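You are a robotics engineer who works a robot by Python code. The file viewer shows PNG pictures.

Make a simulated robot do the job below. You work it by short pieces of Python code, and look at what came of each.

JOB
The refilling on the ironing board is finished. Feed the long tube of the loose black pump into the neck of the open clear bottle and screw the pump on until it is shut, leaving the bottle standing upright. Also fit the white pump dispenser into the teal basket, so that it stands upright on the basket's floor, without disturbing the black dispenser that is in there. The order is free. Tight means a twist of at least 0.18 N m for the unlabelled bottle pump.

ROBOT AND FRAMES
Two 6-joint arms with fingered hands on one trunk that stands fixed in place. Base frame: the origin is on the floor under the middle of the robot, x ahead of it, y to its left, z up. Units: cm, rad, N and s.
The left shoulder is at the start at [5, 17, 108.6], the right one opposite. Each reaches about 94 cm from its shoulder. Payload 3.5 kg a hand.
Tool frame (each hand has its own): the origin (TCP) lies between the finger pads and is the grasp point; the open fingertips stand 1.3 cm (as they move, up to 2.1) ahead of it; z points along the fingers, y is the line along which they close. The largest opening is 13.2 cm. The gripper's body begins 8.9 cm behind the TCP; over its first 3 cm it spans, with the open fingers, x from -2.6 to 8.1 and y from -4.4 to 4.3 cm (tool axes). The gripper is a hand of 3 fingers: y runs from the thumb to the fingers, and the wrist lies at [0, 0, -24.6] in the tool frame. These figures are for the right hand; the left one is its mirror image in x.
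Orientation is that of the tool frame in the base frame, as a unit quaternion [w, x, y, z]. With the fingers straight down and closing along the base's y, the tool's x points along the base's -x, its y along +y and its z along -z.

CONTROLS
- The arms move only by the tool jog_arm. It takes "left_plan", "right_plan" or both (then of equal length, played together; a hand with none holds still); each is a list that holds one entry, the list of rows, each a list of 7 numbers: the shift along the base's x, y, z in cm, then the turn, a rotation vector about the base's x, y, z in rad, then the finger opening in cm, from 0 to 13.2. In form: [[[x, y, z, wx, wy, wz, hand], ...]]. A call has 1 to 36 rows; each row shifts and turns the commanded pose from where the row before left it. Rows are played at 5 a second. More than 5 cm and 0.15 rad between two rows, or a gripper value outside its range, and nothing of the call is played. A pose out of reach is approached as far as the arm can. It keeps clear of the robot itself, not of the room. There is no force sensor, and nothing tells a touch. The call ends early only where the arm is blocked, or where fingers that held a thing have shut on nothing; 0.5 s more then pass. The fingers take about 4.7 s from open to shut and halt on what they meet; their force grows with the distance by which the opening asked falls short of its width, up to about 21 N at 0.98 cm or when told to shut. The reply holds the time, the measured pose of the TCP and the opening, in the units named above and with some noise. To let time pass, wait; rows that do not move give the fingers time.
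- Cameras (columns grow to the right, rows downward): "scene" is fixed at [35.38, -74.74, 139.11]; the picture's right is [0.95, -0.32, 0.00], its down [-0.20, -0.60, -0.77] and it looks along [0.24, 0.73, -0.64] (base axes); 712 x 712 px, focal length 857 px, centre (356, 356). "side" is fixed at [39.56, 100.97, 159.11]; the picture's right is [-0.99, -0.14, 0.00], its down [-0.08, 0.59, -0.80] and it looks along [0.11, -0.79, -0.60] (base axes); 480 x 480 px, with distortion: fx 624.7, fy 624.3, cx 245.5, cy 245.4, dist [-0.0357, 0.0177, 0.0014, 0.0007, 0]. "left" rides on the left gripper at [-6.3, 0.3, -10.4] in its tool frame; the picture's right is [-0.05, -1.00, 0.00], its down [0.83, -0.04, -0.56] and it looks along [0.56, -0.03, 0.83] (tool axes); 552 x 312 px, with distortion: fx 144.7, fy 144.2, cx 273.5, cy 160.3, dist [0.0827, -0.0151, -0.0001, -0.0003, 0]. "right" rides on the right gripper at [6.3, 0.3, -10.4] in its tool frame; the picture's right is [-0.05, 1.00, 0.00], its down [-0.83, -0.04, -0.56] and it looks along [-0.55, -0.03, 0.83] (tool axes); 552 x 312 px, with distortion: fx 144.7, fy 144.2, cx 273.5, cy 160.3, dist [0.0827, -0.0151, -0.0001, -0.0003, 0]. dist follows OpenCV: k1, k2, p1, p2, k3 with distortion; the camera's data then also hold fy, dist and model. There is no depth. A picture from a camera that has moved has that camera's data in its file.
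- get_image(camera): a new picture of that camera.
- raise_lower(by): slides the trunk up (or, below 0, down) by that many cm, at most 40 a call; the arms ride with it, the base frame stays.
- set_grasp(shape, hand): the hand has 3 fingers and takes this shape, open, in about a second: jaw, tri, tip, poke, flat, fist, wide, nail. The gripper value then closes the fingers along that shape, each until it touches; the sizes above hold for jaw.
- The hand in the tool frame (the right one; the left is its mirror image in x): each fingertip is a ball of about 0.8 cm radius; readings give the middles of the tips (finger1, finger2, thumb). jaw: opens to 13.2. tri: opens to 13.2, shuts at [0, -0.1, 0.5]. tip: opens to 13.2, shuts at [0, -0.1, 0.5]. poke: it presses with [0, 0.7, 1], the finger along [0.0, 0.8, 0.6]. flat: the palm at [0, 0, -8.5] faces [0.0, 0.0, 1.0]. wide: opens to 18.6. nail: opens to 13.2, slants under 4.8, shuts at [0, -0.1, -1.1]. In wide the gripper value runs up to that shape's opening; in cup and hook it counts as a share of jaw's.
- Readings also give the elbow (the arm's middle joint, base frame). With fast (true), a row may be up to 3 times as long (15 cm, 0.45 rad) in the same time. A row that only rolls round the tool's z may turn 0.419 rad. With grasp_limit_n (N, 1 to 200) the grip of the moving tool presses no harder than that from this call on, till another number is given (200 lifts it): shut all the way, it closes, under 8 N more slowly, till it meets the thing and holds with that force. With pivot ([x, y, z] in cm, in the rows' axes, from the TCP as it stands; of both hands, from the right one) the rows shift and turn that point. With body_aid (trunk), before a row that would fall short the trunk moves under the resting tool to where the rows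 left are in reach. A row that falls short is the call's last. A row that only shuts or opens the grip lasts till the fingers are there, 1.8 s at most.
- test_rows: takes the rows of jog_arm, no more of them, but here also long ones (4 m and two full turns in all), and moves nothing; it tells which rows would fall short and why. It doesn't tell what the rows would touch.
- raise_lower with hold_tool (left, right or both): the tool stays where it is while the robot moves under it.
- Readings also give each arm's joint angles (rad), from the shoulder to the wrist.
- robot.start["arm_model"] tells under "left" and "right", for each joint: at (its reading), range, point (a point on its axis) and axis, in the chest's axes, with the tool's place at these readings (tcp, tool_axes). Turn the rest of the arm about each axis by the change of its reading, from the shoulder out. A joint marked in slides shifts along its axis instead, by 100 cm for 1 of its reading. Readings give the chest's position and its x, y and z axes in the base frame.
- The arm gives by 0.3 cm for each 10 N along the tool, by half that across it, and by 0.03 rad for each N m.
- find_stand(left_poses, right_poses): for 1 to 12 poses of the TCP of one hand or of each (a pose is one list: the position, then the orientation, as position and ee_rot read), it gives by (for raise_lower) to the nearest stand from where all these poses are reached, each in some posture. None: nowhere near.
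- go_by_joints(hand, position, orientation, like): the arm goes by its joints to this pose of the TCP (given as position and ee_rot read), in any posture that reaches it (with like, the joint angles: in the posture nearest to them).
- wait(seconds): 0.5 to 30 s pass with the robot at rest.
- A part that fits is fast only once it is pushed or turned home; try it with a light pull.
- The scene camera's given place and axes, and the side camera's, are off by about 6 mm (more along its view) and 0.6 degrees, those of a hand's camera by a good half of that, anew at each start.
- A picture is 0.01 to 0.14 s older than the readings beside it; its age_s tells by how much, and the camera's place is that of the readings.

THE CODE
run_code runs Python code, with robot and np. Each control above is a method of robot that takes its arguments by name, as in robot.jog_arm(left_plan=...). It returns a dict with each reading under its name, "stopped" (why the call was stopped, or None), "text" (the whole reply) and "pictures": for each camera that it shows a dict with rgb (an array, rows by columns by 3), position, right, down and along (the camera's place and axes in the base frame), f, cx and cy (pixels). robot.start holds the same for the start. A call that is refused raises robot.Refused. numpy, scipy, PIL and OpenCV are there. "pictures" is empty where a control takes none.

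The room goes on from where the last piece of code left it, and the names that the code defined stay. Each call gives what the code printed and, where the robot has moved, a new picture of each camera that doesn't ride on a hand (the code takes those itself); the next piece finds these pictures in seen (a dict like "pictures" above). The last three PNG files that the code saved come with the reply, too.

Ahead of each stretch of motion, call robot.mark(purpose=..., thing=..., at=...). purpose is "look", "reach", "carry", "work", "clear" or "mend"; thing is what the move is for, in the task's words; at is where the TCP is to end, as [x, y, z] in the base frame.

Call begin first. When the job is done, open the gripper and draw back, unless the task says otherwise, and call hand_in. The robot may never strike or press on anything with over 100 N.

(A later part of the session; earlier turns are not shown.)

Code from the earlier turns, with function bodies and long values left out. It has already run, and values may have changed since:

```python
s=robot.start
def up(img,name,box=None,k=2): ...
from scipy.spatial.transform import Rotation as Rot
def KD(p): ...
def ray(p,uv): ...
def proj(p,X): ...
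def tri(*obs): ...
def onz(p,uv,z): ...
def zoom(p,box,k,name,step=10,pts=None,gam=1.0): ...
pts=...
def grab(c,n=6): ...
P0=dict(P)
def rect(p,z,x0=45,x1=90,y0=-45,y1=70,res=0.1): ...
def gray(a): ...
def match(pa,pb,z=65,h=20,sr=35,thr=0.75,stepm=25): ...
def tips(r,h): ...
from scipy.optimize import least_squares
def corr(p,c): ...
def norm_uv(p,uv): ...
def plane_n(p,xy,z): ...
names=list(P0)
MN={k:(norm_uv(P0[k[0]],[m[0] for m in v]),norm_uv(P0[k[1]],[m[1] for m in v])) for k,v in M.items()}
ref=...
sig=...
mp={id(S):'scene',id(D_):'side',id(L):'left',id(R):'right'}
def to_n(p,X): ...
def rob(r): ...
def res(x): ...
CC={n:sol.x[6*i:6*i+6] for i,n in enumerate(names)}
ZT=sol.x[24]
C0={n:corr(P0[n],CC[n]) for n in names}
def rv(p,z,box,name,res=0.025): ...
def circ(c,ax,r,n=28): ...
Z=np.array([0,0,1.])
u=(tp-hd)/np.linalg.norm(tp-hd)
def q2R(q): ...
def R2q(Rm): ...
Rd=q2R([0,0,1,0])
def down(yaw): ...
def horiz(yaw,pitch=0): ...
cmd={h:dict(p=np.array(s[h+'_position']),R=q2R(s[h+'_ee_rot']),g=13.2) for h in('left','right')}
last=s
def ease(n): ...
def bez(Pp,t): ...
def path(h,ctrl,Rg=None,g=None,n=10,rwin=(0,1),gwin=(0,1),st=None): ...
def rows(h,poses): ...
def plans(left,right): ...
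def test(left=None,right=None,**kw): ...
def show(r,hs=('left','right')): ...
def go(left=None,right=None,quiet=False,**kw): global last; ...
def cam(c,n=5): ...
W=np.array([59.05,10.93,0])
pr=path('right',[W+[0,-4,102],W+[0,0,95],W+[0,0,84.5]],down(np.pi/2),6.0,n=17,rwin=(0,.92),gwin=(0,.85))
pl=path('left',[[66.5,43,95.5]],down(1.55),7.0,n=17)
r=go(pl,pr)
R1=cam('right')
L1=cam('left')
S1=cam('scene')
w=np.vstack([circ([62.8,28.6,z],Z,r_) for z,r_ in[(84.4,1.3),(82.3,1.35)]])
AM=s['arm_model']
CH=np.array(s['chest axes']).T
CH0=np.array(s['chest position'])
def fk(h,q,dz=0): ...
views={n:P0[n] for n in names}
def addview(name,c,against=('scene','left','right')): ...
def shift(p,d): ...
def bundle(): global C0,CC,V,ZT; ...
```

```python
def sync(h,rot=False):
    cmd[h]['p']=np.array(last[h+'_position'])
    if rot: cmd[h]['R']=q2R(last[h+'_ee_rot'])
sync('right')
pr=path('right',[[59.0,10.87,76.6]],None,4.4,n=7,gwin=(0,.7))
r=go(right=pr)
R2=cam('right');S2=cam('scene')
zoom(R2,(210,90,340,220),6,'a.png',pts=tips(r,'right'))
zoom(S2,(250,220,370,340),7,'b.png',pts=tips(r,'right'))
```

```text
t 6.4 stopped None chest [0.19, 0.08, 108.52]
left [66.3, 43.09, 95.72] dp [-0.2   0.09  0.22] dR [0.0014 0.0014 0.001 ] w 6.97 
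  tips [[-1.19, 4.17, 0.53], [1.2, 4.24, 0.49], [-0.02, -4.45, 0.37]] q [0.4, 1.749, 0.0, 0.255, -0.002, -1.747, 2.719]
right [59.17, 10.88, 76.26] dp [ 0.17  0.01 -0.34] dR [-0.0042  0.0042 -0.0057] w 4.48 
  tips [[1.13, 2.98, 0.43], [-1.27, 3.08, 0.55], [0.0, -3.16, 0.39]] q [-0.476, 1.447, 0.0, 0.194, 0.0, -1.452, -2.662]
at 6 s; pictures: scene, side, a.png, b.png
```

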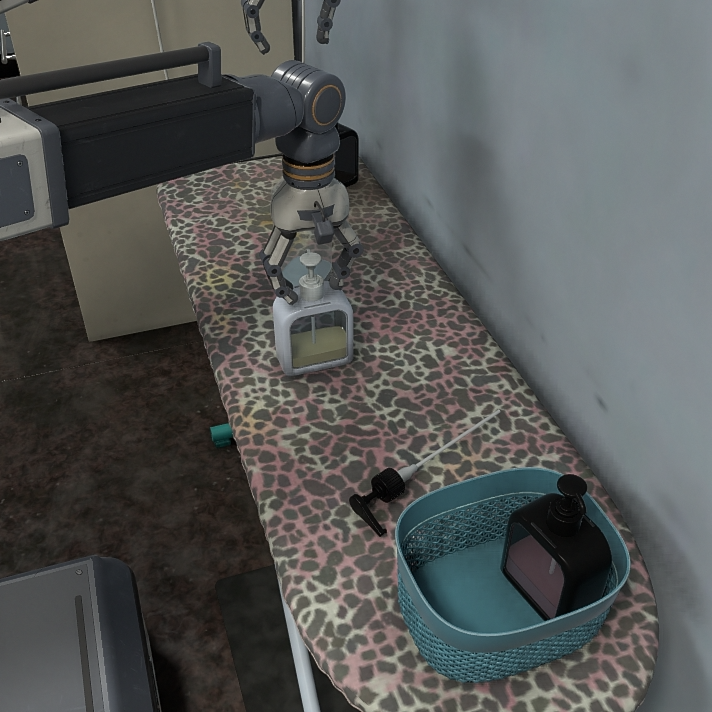

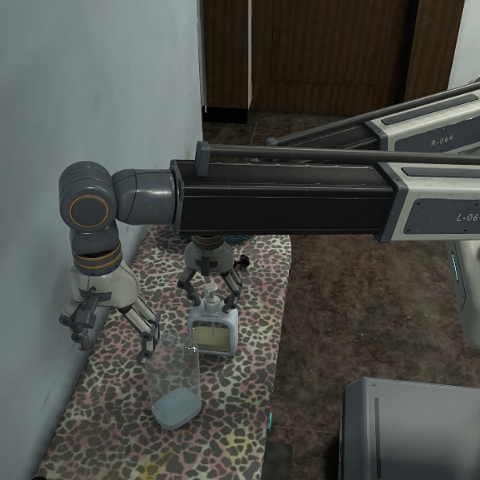

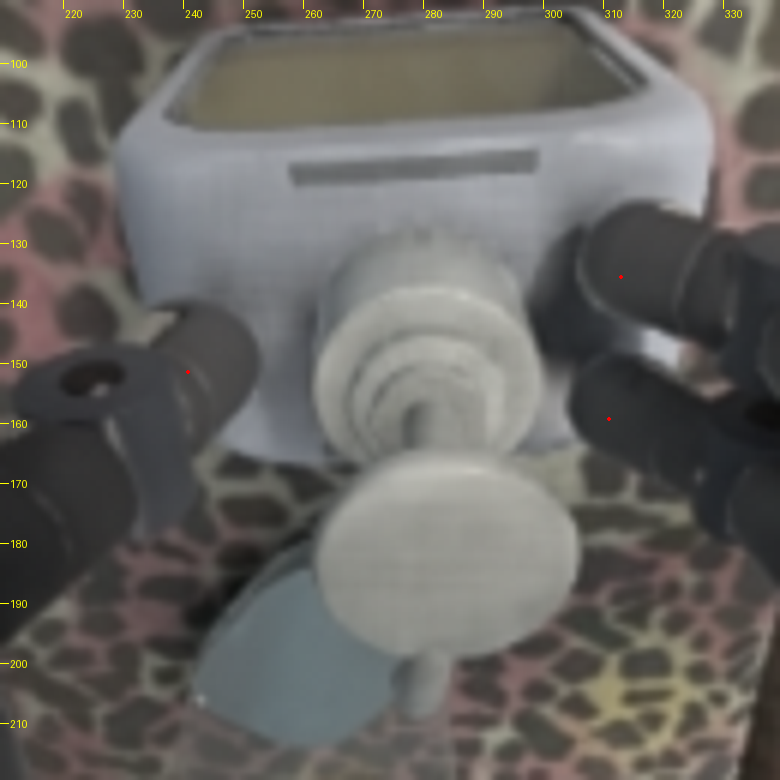

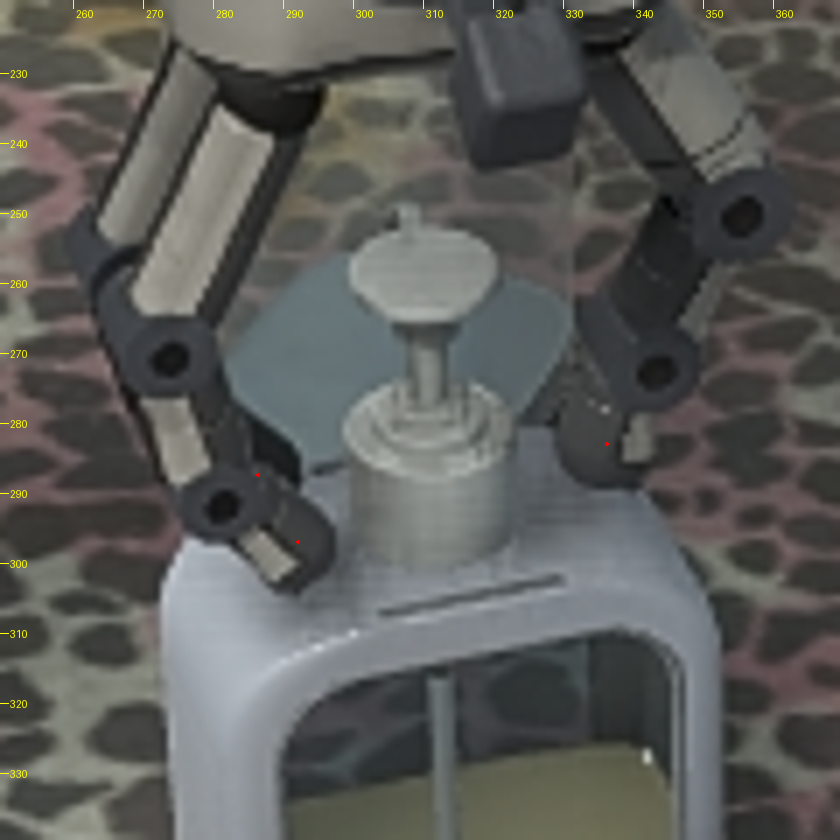

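```python
cmd['right']['p']=np.array([59.13,10.85,76.25])
def hold(h,g,n=1,st=None):
    c=st or cmd[h];return [dict(p=c['p'].copy(),R=c['R'],g=g) for i in range(n)]
pr=path('right',[[59.03,10.85,76.5]],None,3.6,n=1);pr+=hold('right',1.2,2,pr[-1])
r=go(right=pr)
R2=cam('right');S2=cam('scene')
zoom(R2,(210,90,340,220),6,'a.png',pts=tips(r,'right'))
zoom(S2,(250,220,370,380),6,'b.png',pts=tips(r,'right'))
```

```text
t 7.7 stopped None chest [0.2, 0.09, 108.52]
left [66.31, 43.09, 95.72] dp [-0.19  0.09  0.22] dR [0.0014 0.0014 0.001 ] w 6.97 
  tips [[-1.19, 4.17, 0.53], [1.2, 4.24, 0.49], [-0.02, -4.45, 0.37]] q [0.4, 1.749, 0.0, 0.255, -0.002, -1.747, 2.719]
right [58.94, 11.03, 76.5] dp [-0.09  0.18  0.  ] dR [-0.0028  0.0057 -0.0057] w 2.72 
  tips [[1.17, 1.82, 0.38], [-1.23, 2.08, 0.33], [-0.04, -1.91, 0.28]] q [-0.478, 1.45, 0.0, 0.192, 0.0, -1.456, -2.66]
at 8 s; pictures: scene, side, a.png, b.png
```

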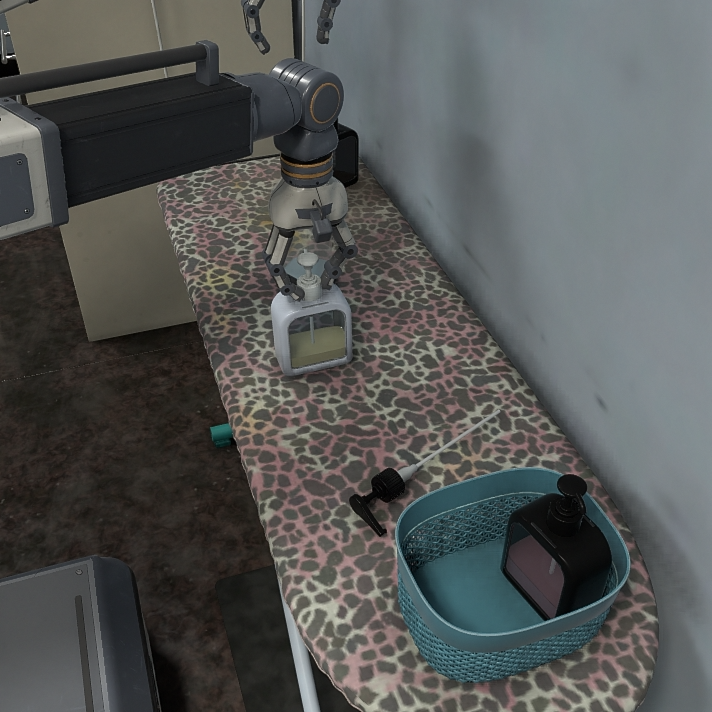

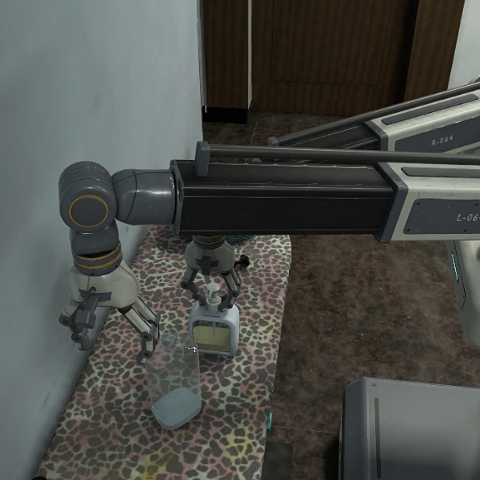

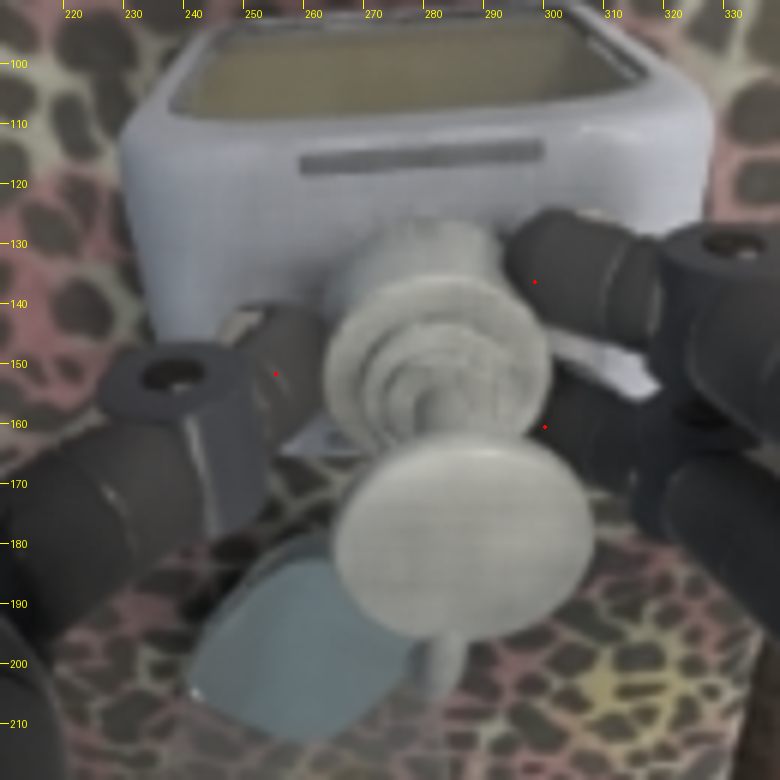

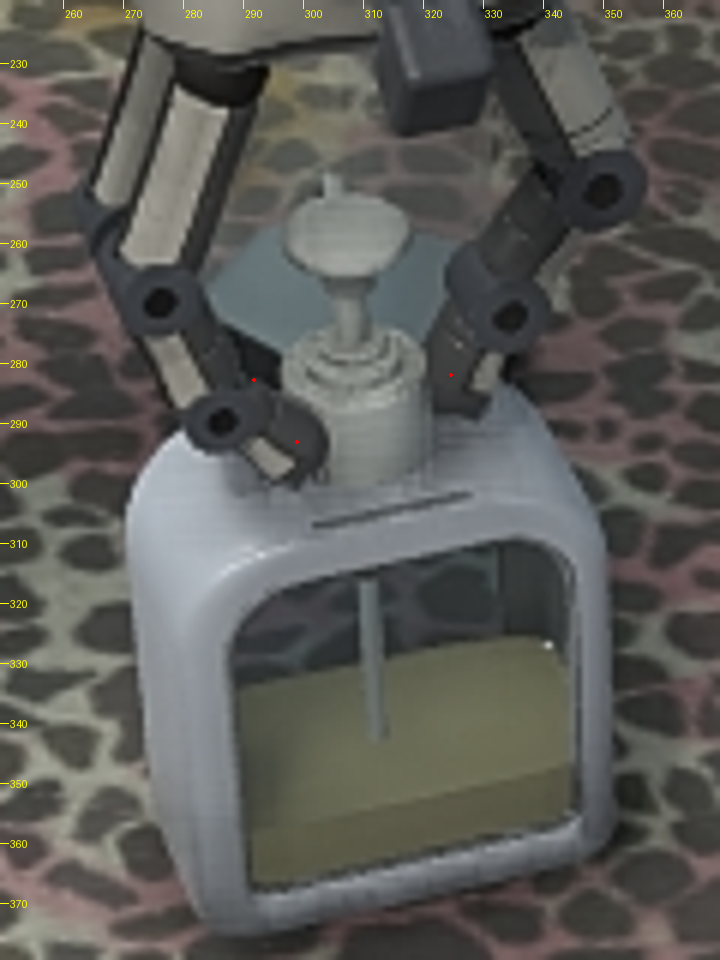

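```python
robot.mark(purpose='carry',thing='white pump dispenser',at=[62.0,-32.3,76.9])
pr=path('right',[[59.03,10.85,92],[59.3,6,92],[62,-29,93],[62.0,-32.3,89.3]],down(0.08),None,n=24,rwin=(0.08,.9))
print([ (q['p'][1].round(0),q['p'][2].round(1)) for q in pr])
r=go(right=pr)
R2=cam('right');S2=cam('scene')
zoom(R2,(150,20,400,240),4,'a.png')
```

```text
[(np.float64(11.0), np.float64(76.9)), (np.float64(11.0), np.float64(78.2)), (np.float64(11.0), np.float64(80.3)), (np.float64(10.0), np.float64(82.7)), (np.float64(9.0), np.float64(85.1)), (np.float64(8.0), np.float64(87.1)), (np.float64(6.0), np.float64(88.6)), (np.float64(4.0), np.float64(89.6)), (np.float64(1.0), np.float64(90.3)), (np.float64(-1.0), np.float64(90.8)), (np.float64(-4.0), np.float64(91.1)), (np.float64(-6.0), np.float64(91.4)), (np.float64(-9.0), np.float64(91.5)), (np.float64(-11.0), np.float64(91.6)), (np.float64(-14.0), np.float64(91.7)), (np.float64(-16.0), np.float64(91.7)), (np.float64(-19.0), np.float64(91.6)), (np.float64(-21.0), np.float64(91.5)), (np.float64(-24.0), np.float64(91.3)), (np.float64(-26.0), np.float64(91.0)), (np.float64(-29.0), np.float64(90.6)), (np.float64(-31.0), np.float64(90.1)), (np.float64(-32.0), np.float64(89.6)), (np.float64(-32.0), np.float64(89.3))]
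t 13.0 stopped None chest [0.08, 0.02, 108.55]
left [66.32, 43.02, 95.69] dp [-0.18  0.02  0.19] dR [0.0014 0.0014 0.001 ] w 6.97 
  tips [[-1.19, 4.17, 0.53], [1.2, 4.24, 0.49], [-0.02, -4.45, 0.37]] q [0.4, 1.749, 0.0, 0.255, -0.002, -1.747, 2.719]
right [61.81, -32.31, 89.47] dp [-0.19 -0.01  0.17] dR [-0.004  -0.0002  0.    ] w 2.54 
  tips [[1.17, 1.82, 0.38], [-1.17, 1.89, 0.56], [-0.04, -1.91, 0.28]] q [0.262, 1.665, 0.0, 0.169, -0.005, -1.663, -1.913]
at 13 s; pictures: scene, side, a.png
```

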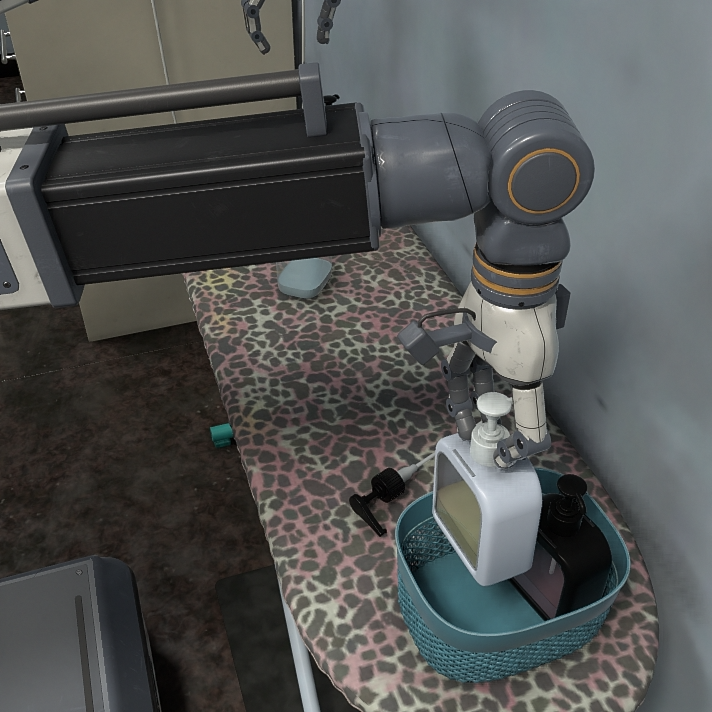

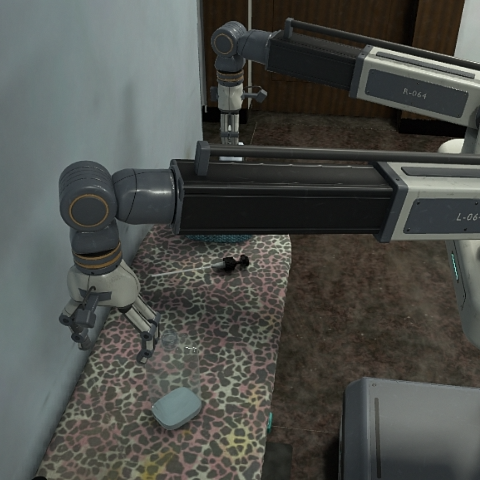

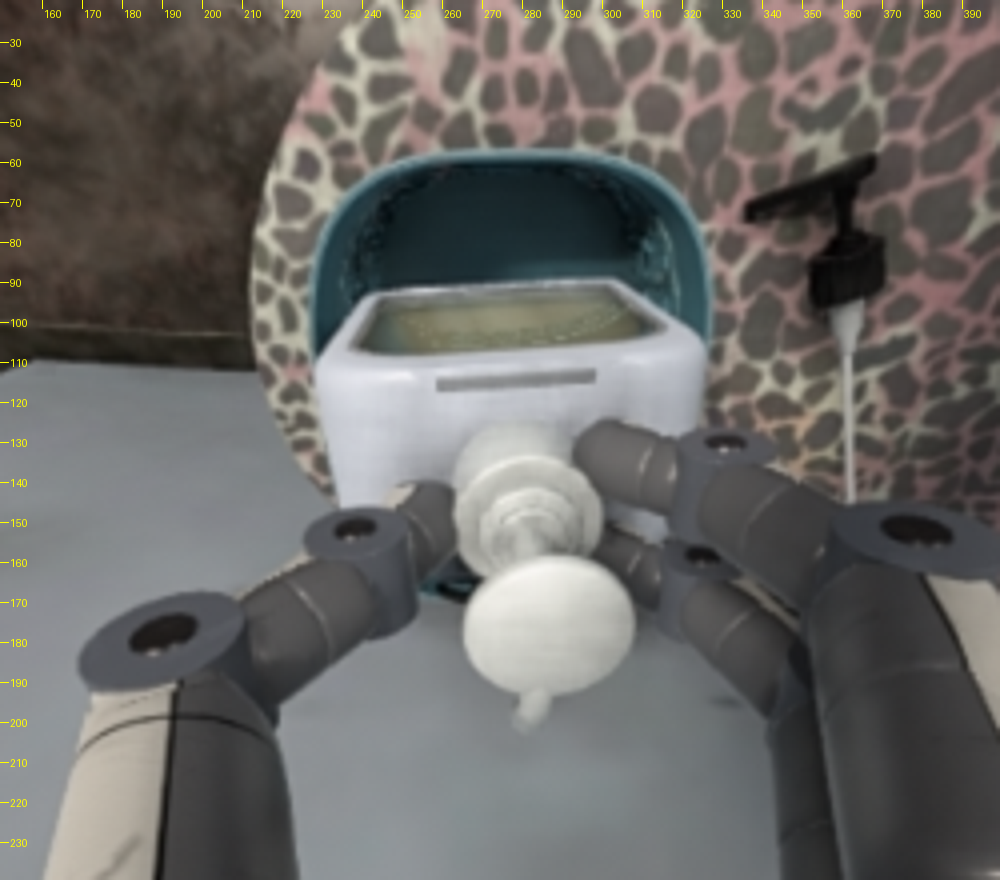

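```python
Rb=R2
print(tri((R2,(286.7,176)),(S2,(494,404))))
pr=path('right',[[62.0,-32.3,78.0]],None,None,n=8)[:-1]
pr+=[dict(pr[-1],p=np.array([62.0,-32.3,z])) for z in(77.6,77.2,76.95,76.85)]
r=go(right=pr)
R2=cam('right');S2=cam('scene')
zoom(R2,(150,20,400,240),4,'a.png')
zoom(S2,(385,430,645,695),4,'b.png',gam=.7,step=20)
```

```text
(array([ 61.91, -31.88,  92.56]), [array([0.2, 0.8]), array([-0.4,  0.6])])
t 15.5 stopped None chest [0.07, 0.02, 108.55]
left [66.32, 43.02, 95.69] dp [-0.18  0.02  0.19] dR [0.0014 0.0014 0.001 ] w 6.97 
  tips [[-1.19, 4.17, 0.53], [1.2, 4.24, 0.49], [-0.02, -4.45, 0.37]] q [0.4, 1.749, 0.0, 0.255, -0.002, -1.747, 2.719]
right [61.91, -32.36, 77.14] dp [-0.09 -0.06  0.29] dR [-0.004  -0.0002  0.    ] w 2.53 
  tips [[1.17, 1.82, 0.38], [-1.22, 1.92, 0.43], [-0.04, -1.91, 0.28]] q [0.262, 1.457, 0.0, 0.171, -0.005, -1.456, -1.913]
at 16 s; pictures: scene, side, a.png, b.png
```

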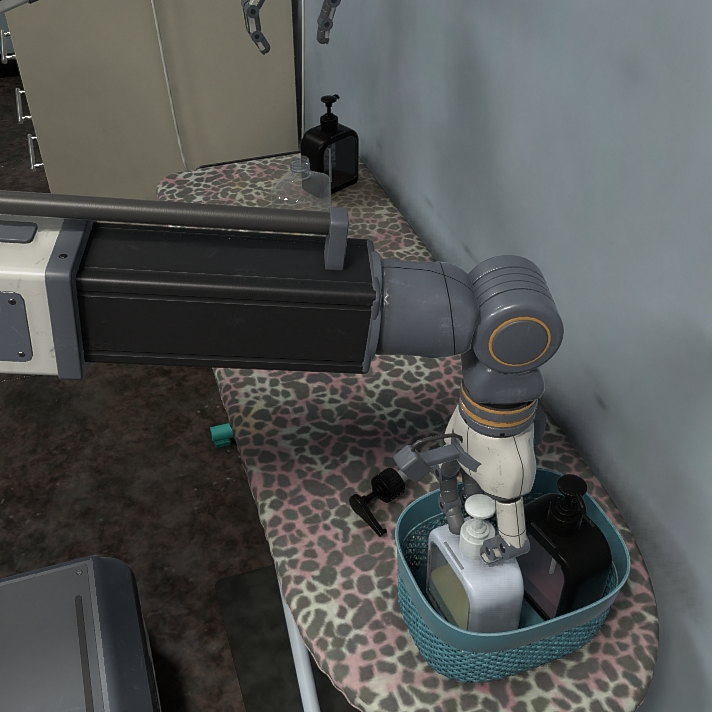

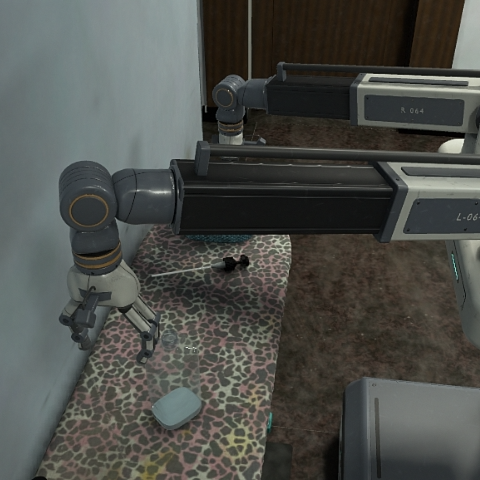

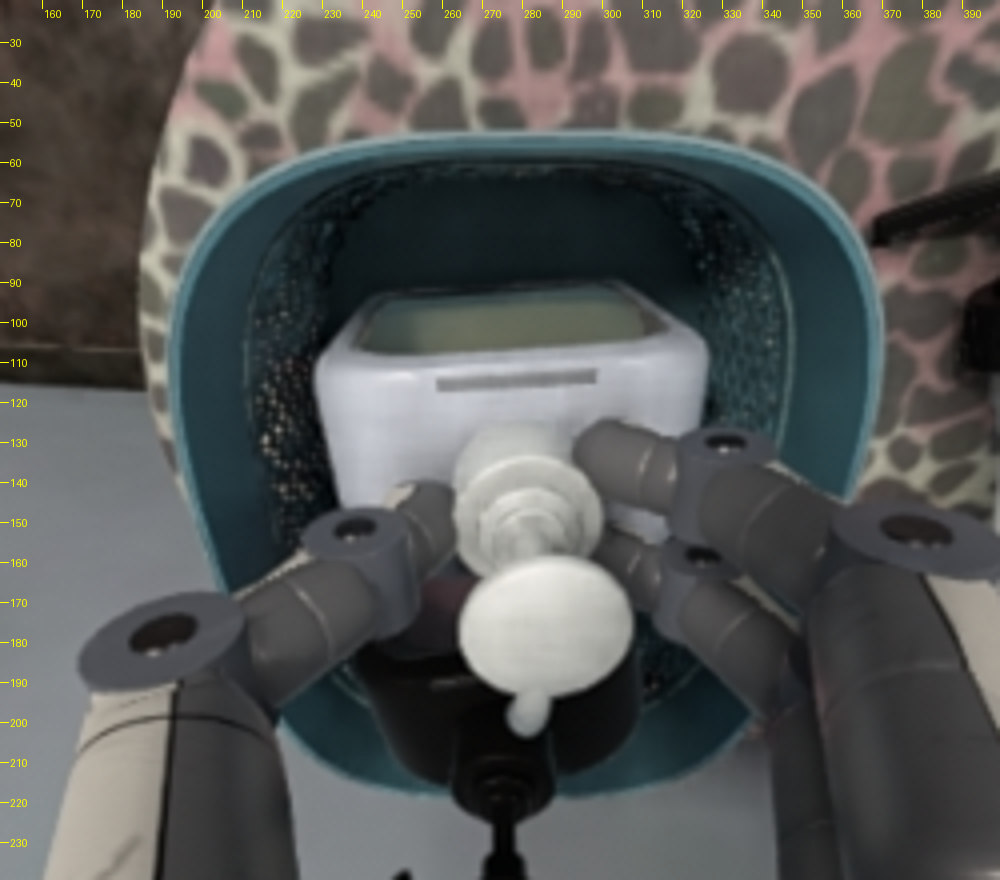

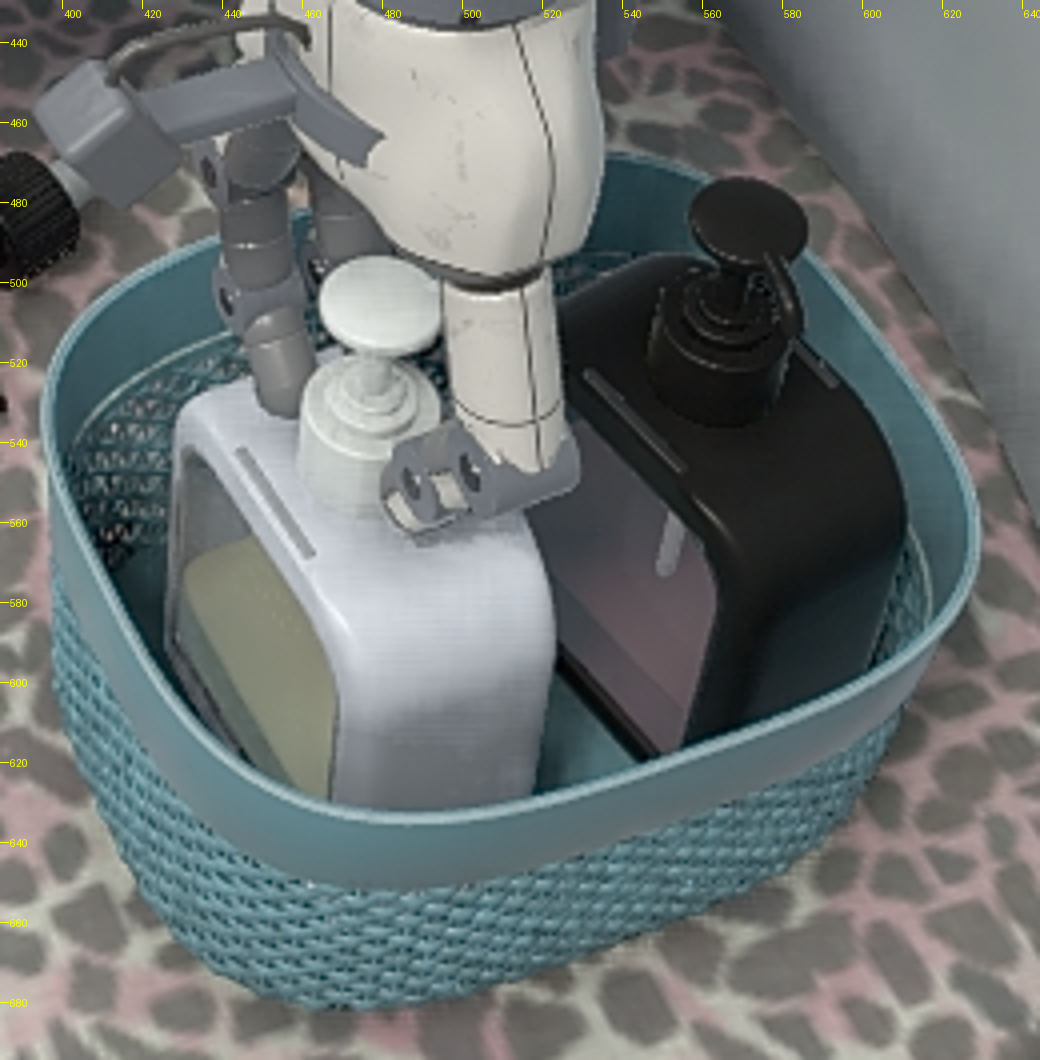

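```python
print(tri((Rb,(361.3,87.5)),(C0['scene'],(387.3,484.3)),(C0['side'],(229,263))))
robot.mark(purpose='clear',thing='white pump dispenser',at=[62,-32.3,84])
pr=hold('right',5.4,1);pr+=[dict(pr[-1],p=np.array([62,-32.3,z])) for z in(77.4,78.8,81,83.5)]
a=pr[-1]
yawp=np.arctan2(u[1],u[0])
pr2=path('right',[[62,-32,90],[59.85,-14.5,91],[59.85,-14.0,82],[59.85,-14.9,71]],down(yawp),5.2,n=14,st=a)
print([q['p'].round(1) for q in pr2])
r=go(right=pr,quiet=True)
robot.mark(purpose='reach',thing='loose black pump',at=[59.85,-15.0,66.1])
r=go(right=pr2)
R2=cam('right');S2=cam('scene')
hd=np.array([55.58,-16.48,65.78]);tp=np.array([77.14,-7.9,65.8]);u=(tp-hd)/np.linalg.norm(tp-hd)
def pumppts(hd,u): return np.vstack([circ(hd+u*t,u,r_) for t,r_ in[(0,1.2),(3.6,1.6),(5.7,1.6),(8.8,.4)]]+[[hd+u*t for t in np.arange(9.2,23.3,1)]])
zoom(R2,(200,50,350,230),6,'a.png',pts=pumppts(hd,u),gam=.6)
```

```text
(array([ 59.85, -14.88,  65.92]), [array([-0.5,  0.1]), array([-0.8, -0.4]), array([-0.2, -0. ])])
[array([ 62. , -32.2,  84. ]), array([ 61.9, -31.6,  85.3]), array([ 61.7, -29.8,  86.9]), array([ 61.4, -27. ,  87.8]), array([ 61. , -24.1,  88. ]), array([ 60.7, -21.3,  87.4]), array([ 60.4, -18.7,  86. ]), array([ 60.1, -16.7,  83.9]), array([ 60. , -15.4,  81.2]), array([ 59.9, -14.8,  78.3]), array([ 59.9, -14.7,  75.4]), array([ 59.9, -14.8,  73. ]), array([ 59.9, -14.9,  71.5]), array([ 59.8, -14.9,  71. ])]
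t 21.6 stopped None chest [0.06, 0.05, 108.55]
left [66.31, 43.05, 95.68] dp [-0.19  0.05  0.18] dR [0.0014 0.0014 0.001 ] w 6.97 
  tips [[-1.19, 4.17, 0.53], [1.2, 4.24, 0.49], [-0.02, -4.45, 0.37]] q [0.4, 1.749, 0.0, 0.255, -0.002, -1.747, 2.719]
right [59.7, -14.75, 71.06] dp [-0.15  0.15  0.06] dR [-0.0016 -0.0023  0.0015] w 5.22 
  tips [[1.18, 3.48, 0.5], [-1.17, 3.38, 0.5], [-0.02, -3.43, 0.39]] q [-0.04, 1.34, 0.0, 0.14, -0.002, -1.337, -1.913]
at 22 s; pictures: scene, side, a.png
```

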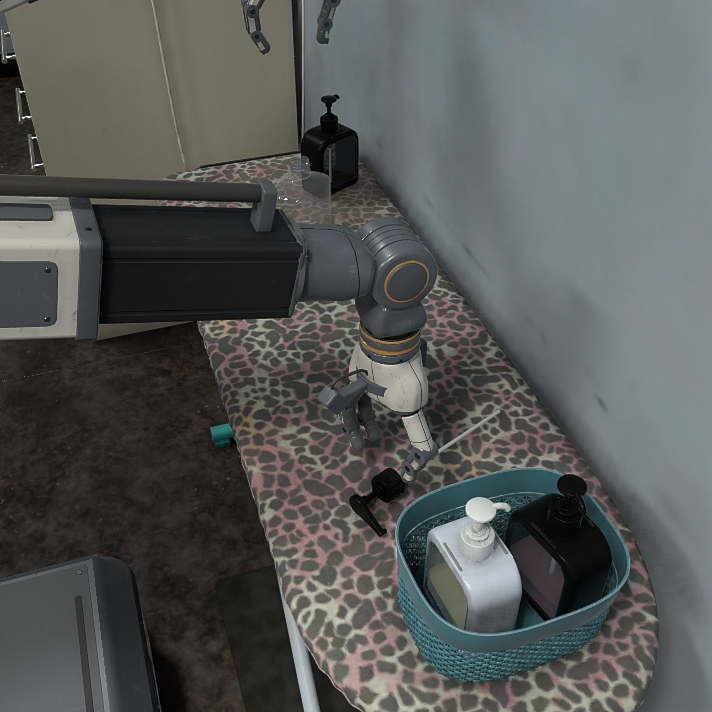

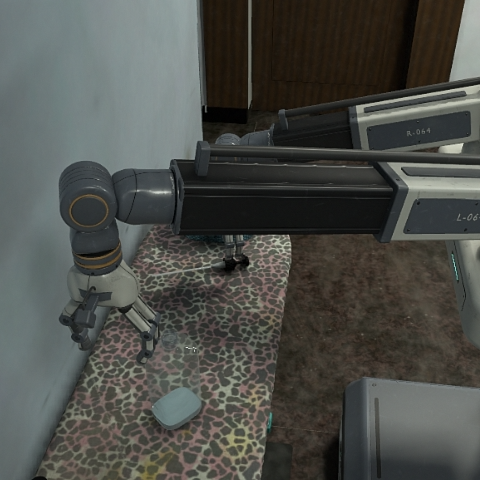

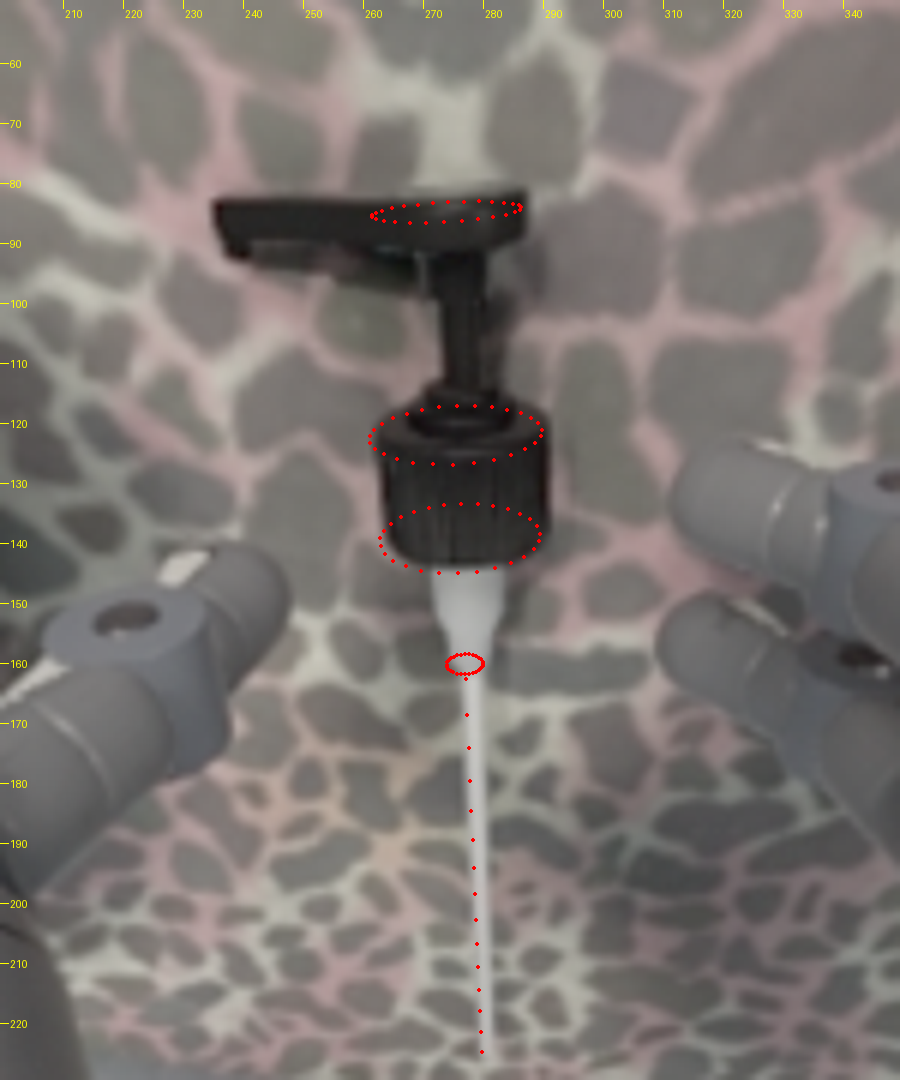

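```python
def balls(p,X,rad=.8):
    return np.vstack([circ(x,x-p['position'],rad,24) for x in X])
addview('R2','right')
zoom(R2,(215,110,345,180),9,'a.png',pts=balls(R2,tips(r,'right')),gam=.6)
L2=cam('left')
zoom(L2,(200,110,345,180),8,'b.png',pts=balls(L2,tips(r,'left')),gam=.6)
```

```text
scene R2 59
left R2 58
right R2 79
at 22 s; pictures: a.png, b.png
```

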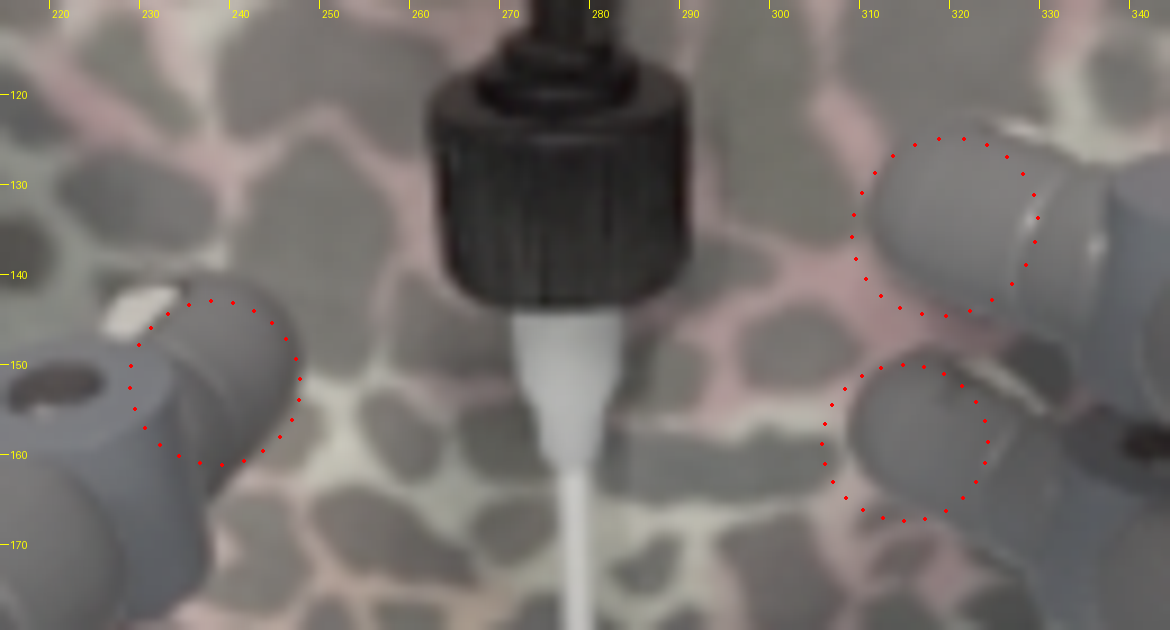

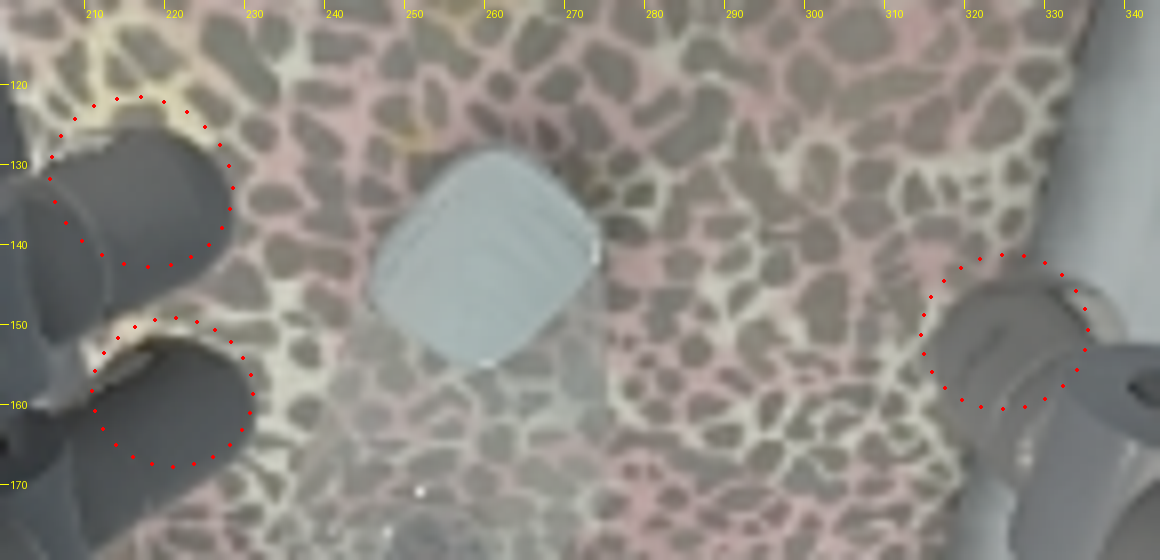

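```python
tref=[('R2',tips(r,'right'),proj(R2,tips(r,'right'))+[(2,-1.8),(2.7,-1.6),(0,-1.8)],.7),
      ('L1',tips(r,'left')+views['L1']['position']-grab('left',1)['position'],proj(L2,tips(r,'left'))+[(-.3,3),(0,2.6),(1,3.3)],.7)]
def bundle():
    global CC,ZT,C0,V
    hv=[n for n in views if views[n]['cam'] in('left','right')];sg2=np.array([.08]*3+[.0015]*3)
    def cams(x):
        C={}
        for n,p in views.items():
            if n in hv: j=25+6*hv.index(n);p=shift(p,x[j:j+6])
            i=names.index(p['cam']);C[n]=corr(p,x[6*i:6*i+6])
        return C
    sc=np.r_[np.concatenate([sig[n] for n in names]),1,np.tile(sg2,len(hv))]
    def res(x):
        C=cams(x);z=x[24];r=[]
        for (a,b),(ua,ub) in MN.items(): r.append(rob((to_n(C[b],plane_n(C[a],ua,z))-ub)*C[b]['f']/0.3).ravel())
        for n,X,uv,sg in ref: r.append(((proj(C[n],X)-uv)/sg).ravel())
        for n,X,uv,sg in tref:
            i=names.index(views[n]['cam']);r.append(((proj(corr(views[n],x[6*i:6*i+6]),X)-uv)/sg).ravel())
        r.append(np.delete(x/sc,24));return np.concatenate(r)
    x0=np.zeros(len(sc));x0[24]=ZT;x0[:24]=np.concatenate([CC[n] for n in names])
    so=least_squares(res,x0,x_scale=sc);x=so.x
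    CC={n:x[6*i:6*i+6] for i,n in enumerate(names)};ZT=x[24];V=cams(x);C0={n:V[n] for n in names}
    print(x[:24].reshape(4,6).round(4),'ZT',ZT);print(hv,x[25:].reshape(-1,6).round(4))
bundle()
for k,v in pts.items(): print(k,*tri(*[(C0[p.get('cam') or mp[id(p)]],uv) for p,uv in v]))
R2=cam('right')
print('collar',tri((R2,(276.7,129.3)),(C0['scene'],(387.3,484.3)),(C0['side'],(229,263))))
print('tip',tri((R2,(280.7,225.5)),(C0['scene'],(499,410))))
print('base',tri((R2,(278.2,160)),(C0['scene'],(414.7,466.4))))
zoom(R2,(200,50,350,230),6,'a.png',pts=pumppts(hd,u),gam=.6)
```

```text
[[ 0.4486  0.4155 -0.1154 -0.0041  0.0047  0.0049]
 [-0.3119  0.3201 -0.3508 -0.0013  0.0023  0.0037]
 [-0.0065 -0.1407  0.5485 -0.0021  0.0035  0.0026]
 [-0.5851  0.3719  0.0112  0.001   0.003   0.0042]] ZT 63.9477893769454
['left', 'right', 'R1', 'L1', 'R2'] [[-0.1064 -0.0238  0.055   0.0001  0.0005 -0.0013]
 [-0.1061  0.1734  0.0289 -0.0008 -0.0009  0.0003]
 [ 0.0469 -0.0842  0.0336 -0.0011  0.0014  0.    ]
 [ 0.0039 -0.0245  0.049  -0.0004 -0.0006  0.0013]
 [ 0.0899 -0.0811 -0.0756 -0.0002  0.0004 -0.0003]]
wtop [59.08 10.97 80.28] [array([-0. ,  0.1]), array([-0.1, -0. ]), array([-0.4,  0.6]), array([-0.6,  0.8])]
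neck [63.   28.71 84.15] [array([0.6, 0.4]), array([ 0. , -0.2]), array([-0.5,  0.5])]
tubetip [77.22 -7.82 65.67] [array([-1.2, -0. ]), array([-0.2,  0. ]), array([-0.2,  0.4])]
tubebase [ 63.83 -13.37  65.66] [array([-1.4,  1.3]), array([ 0.7, -0.3]), array([-0.1,  0.2]), array([0.4, 1.6])]
collar [ 59.9  -14.89  65.68] [array([-0.8,  0.6]), array([-0.1,  0.1]), array([ 0.5, -0. ]), array([0.2, 0.3])]
nozzle [ 57.3  -20.13  64.12] [array([0.8, 0. ]), array([ 0.1, -0.4])]
head [ 55.64 -16.41  65.65] [array([0.3, 0.6]), array([-0.2, -0.2]), array([ 0.3, -0.4])]
liq [62.78 28.8  65.81] [array([-0.7,  1.1]), array([0.9, 0.2]), array([ 0.5, -0.6]), array([1.2, 0.7])]
collar (array([ 59.92, -14.81,  65.75]), [array([-0.6, -0.1]), array([-0.7, -0.2]), array([-0.2,  0.1])])
tip (array([77.38, -7.79, 65.7 ]), [array([-0.2, -0.4]), array([-0. , -0.6])])
base (array([ 64.05, -13.05,  65.42]), [array([0., 0.]), array([-0.,  0.])])
at 22 s; pictures: a.png
```

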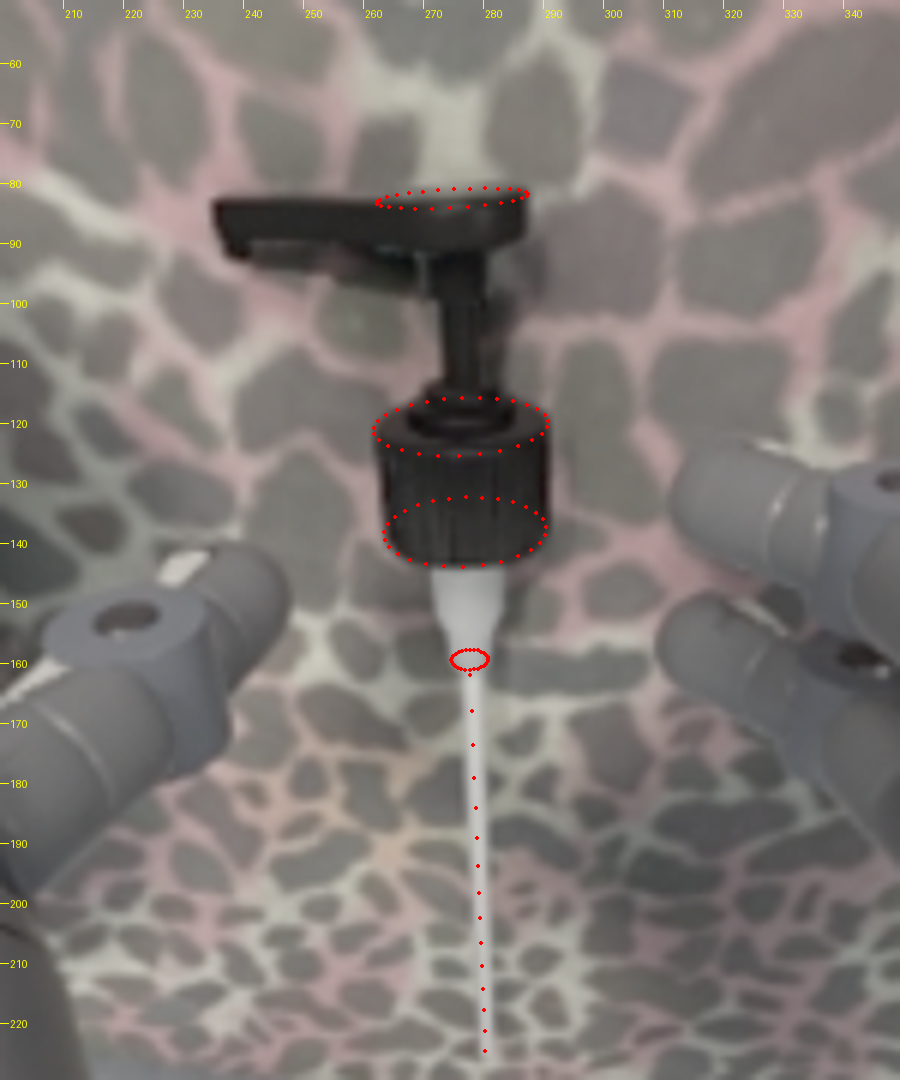

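```python
pr=path('right',[[60.02,-14.88,66.0]],None,4.3,n=6)
r=go(right=pr)
R2=cam('right');S2=cam('scene')
print((tips(r,'right')-hd)@u,tips(r,'right'))
zoom(R2,(200,70,350,230),6,'a.png',pts=np.vstack([pumppts(hd,u),balls(R2,tips(r,'right'))]),gam=.6)
zoom(S2,(335,430,455,550),7,'b.png',gam=.6)
```

```text
t 23.2 stopped None chest [0.06, 0.05, 108.55]
left [66.31, 43.05, 95.68] dp [-0.19  0.05  0.18] dR [0.0014 0.0014 0.001 ] w 6.97 
  tips [[-1.19, 4.17, 0.53], [1.2, 4.24, 0.49], [-0.02, -4.45, 0.37]] q [0.4, 1.749, 0.0, 0.255, -0.002, -1.747, 2.719]
right [59.77, -15.05, 66.15] dp [-0.25 -0.17  0.15] dR [-0.0016 -0.0023  0.0015] w 4.33 
  tips [[1.18, 2.92, 0.43], [-1.14, 2.89, 0.46], [-0.07, -3.09, 0.41]] q [-0.038, 1.257, 0.0, 0.155, -0.002, -1.253, -1.916]
[3.23222973 5.55234172 4.50322171] [[ 57.58701219 -12.78156455  65.71129183]
 [ 59.75083514 -11.94407972  65.68503555]
 [ 60.98847587 -17.89152977  65.74735235]]
at 23 s; pictures: scene, side, a.png, b.png
```

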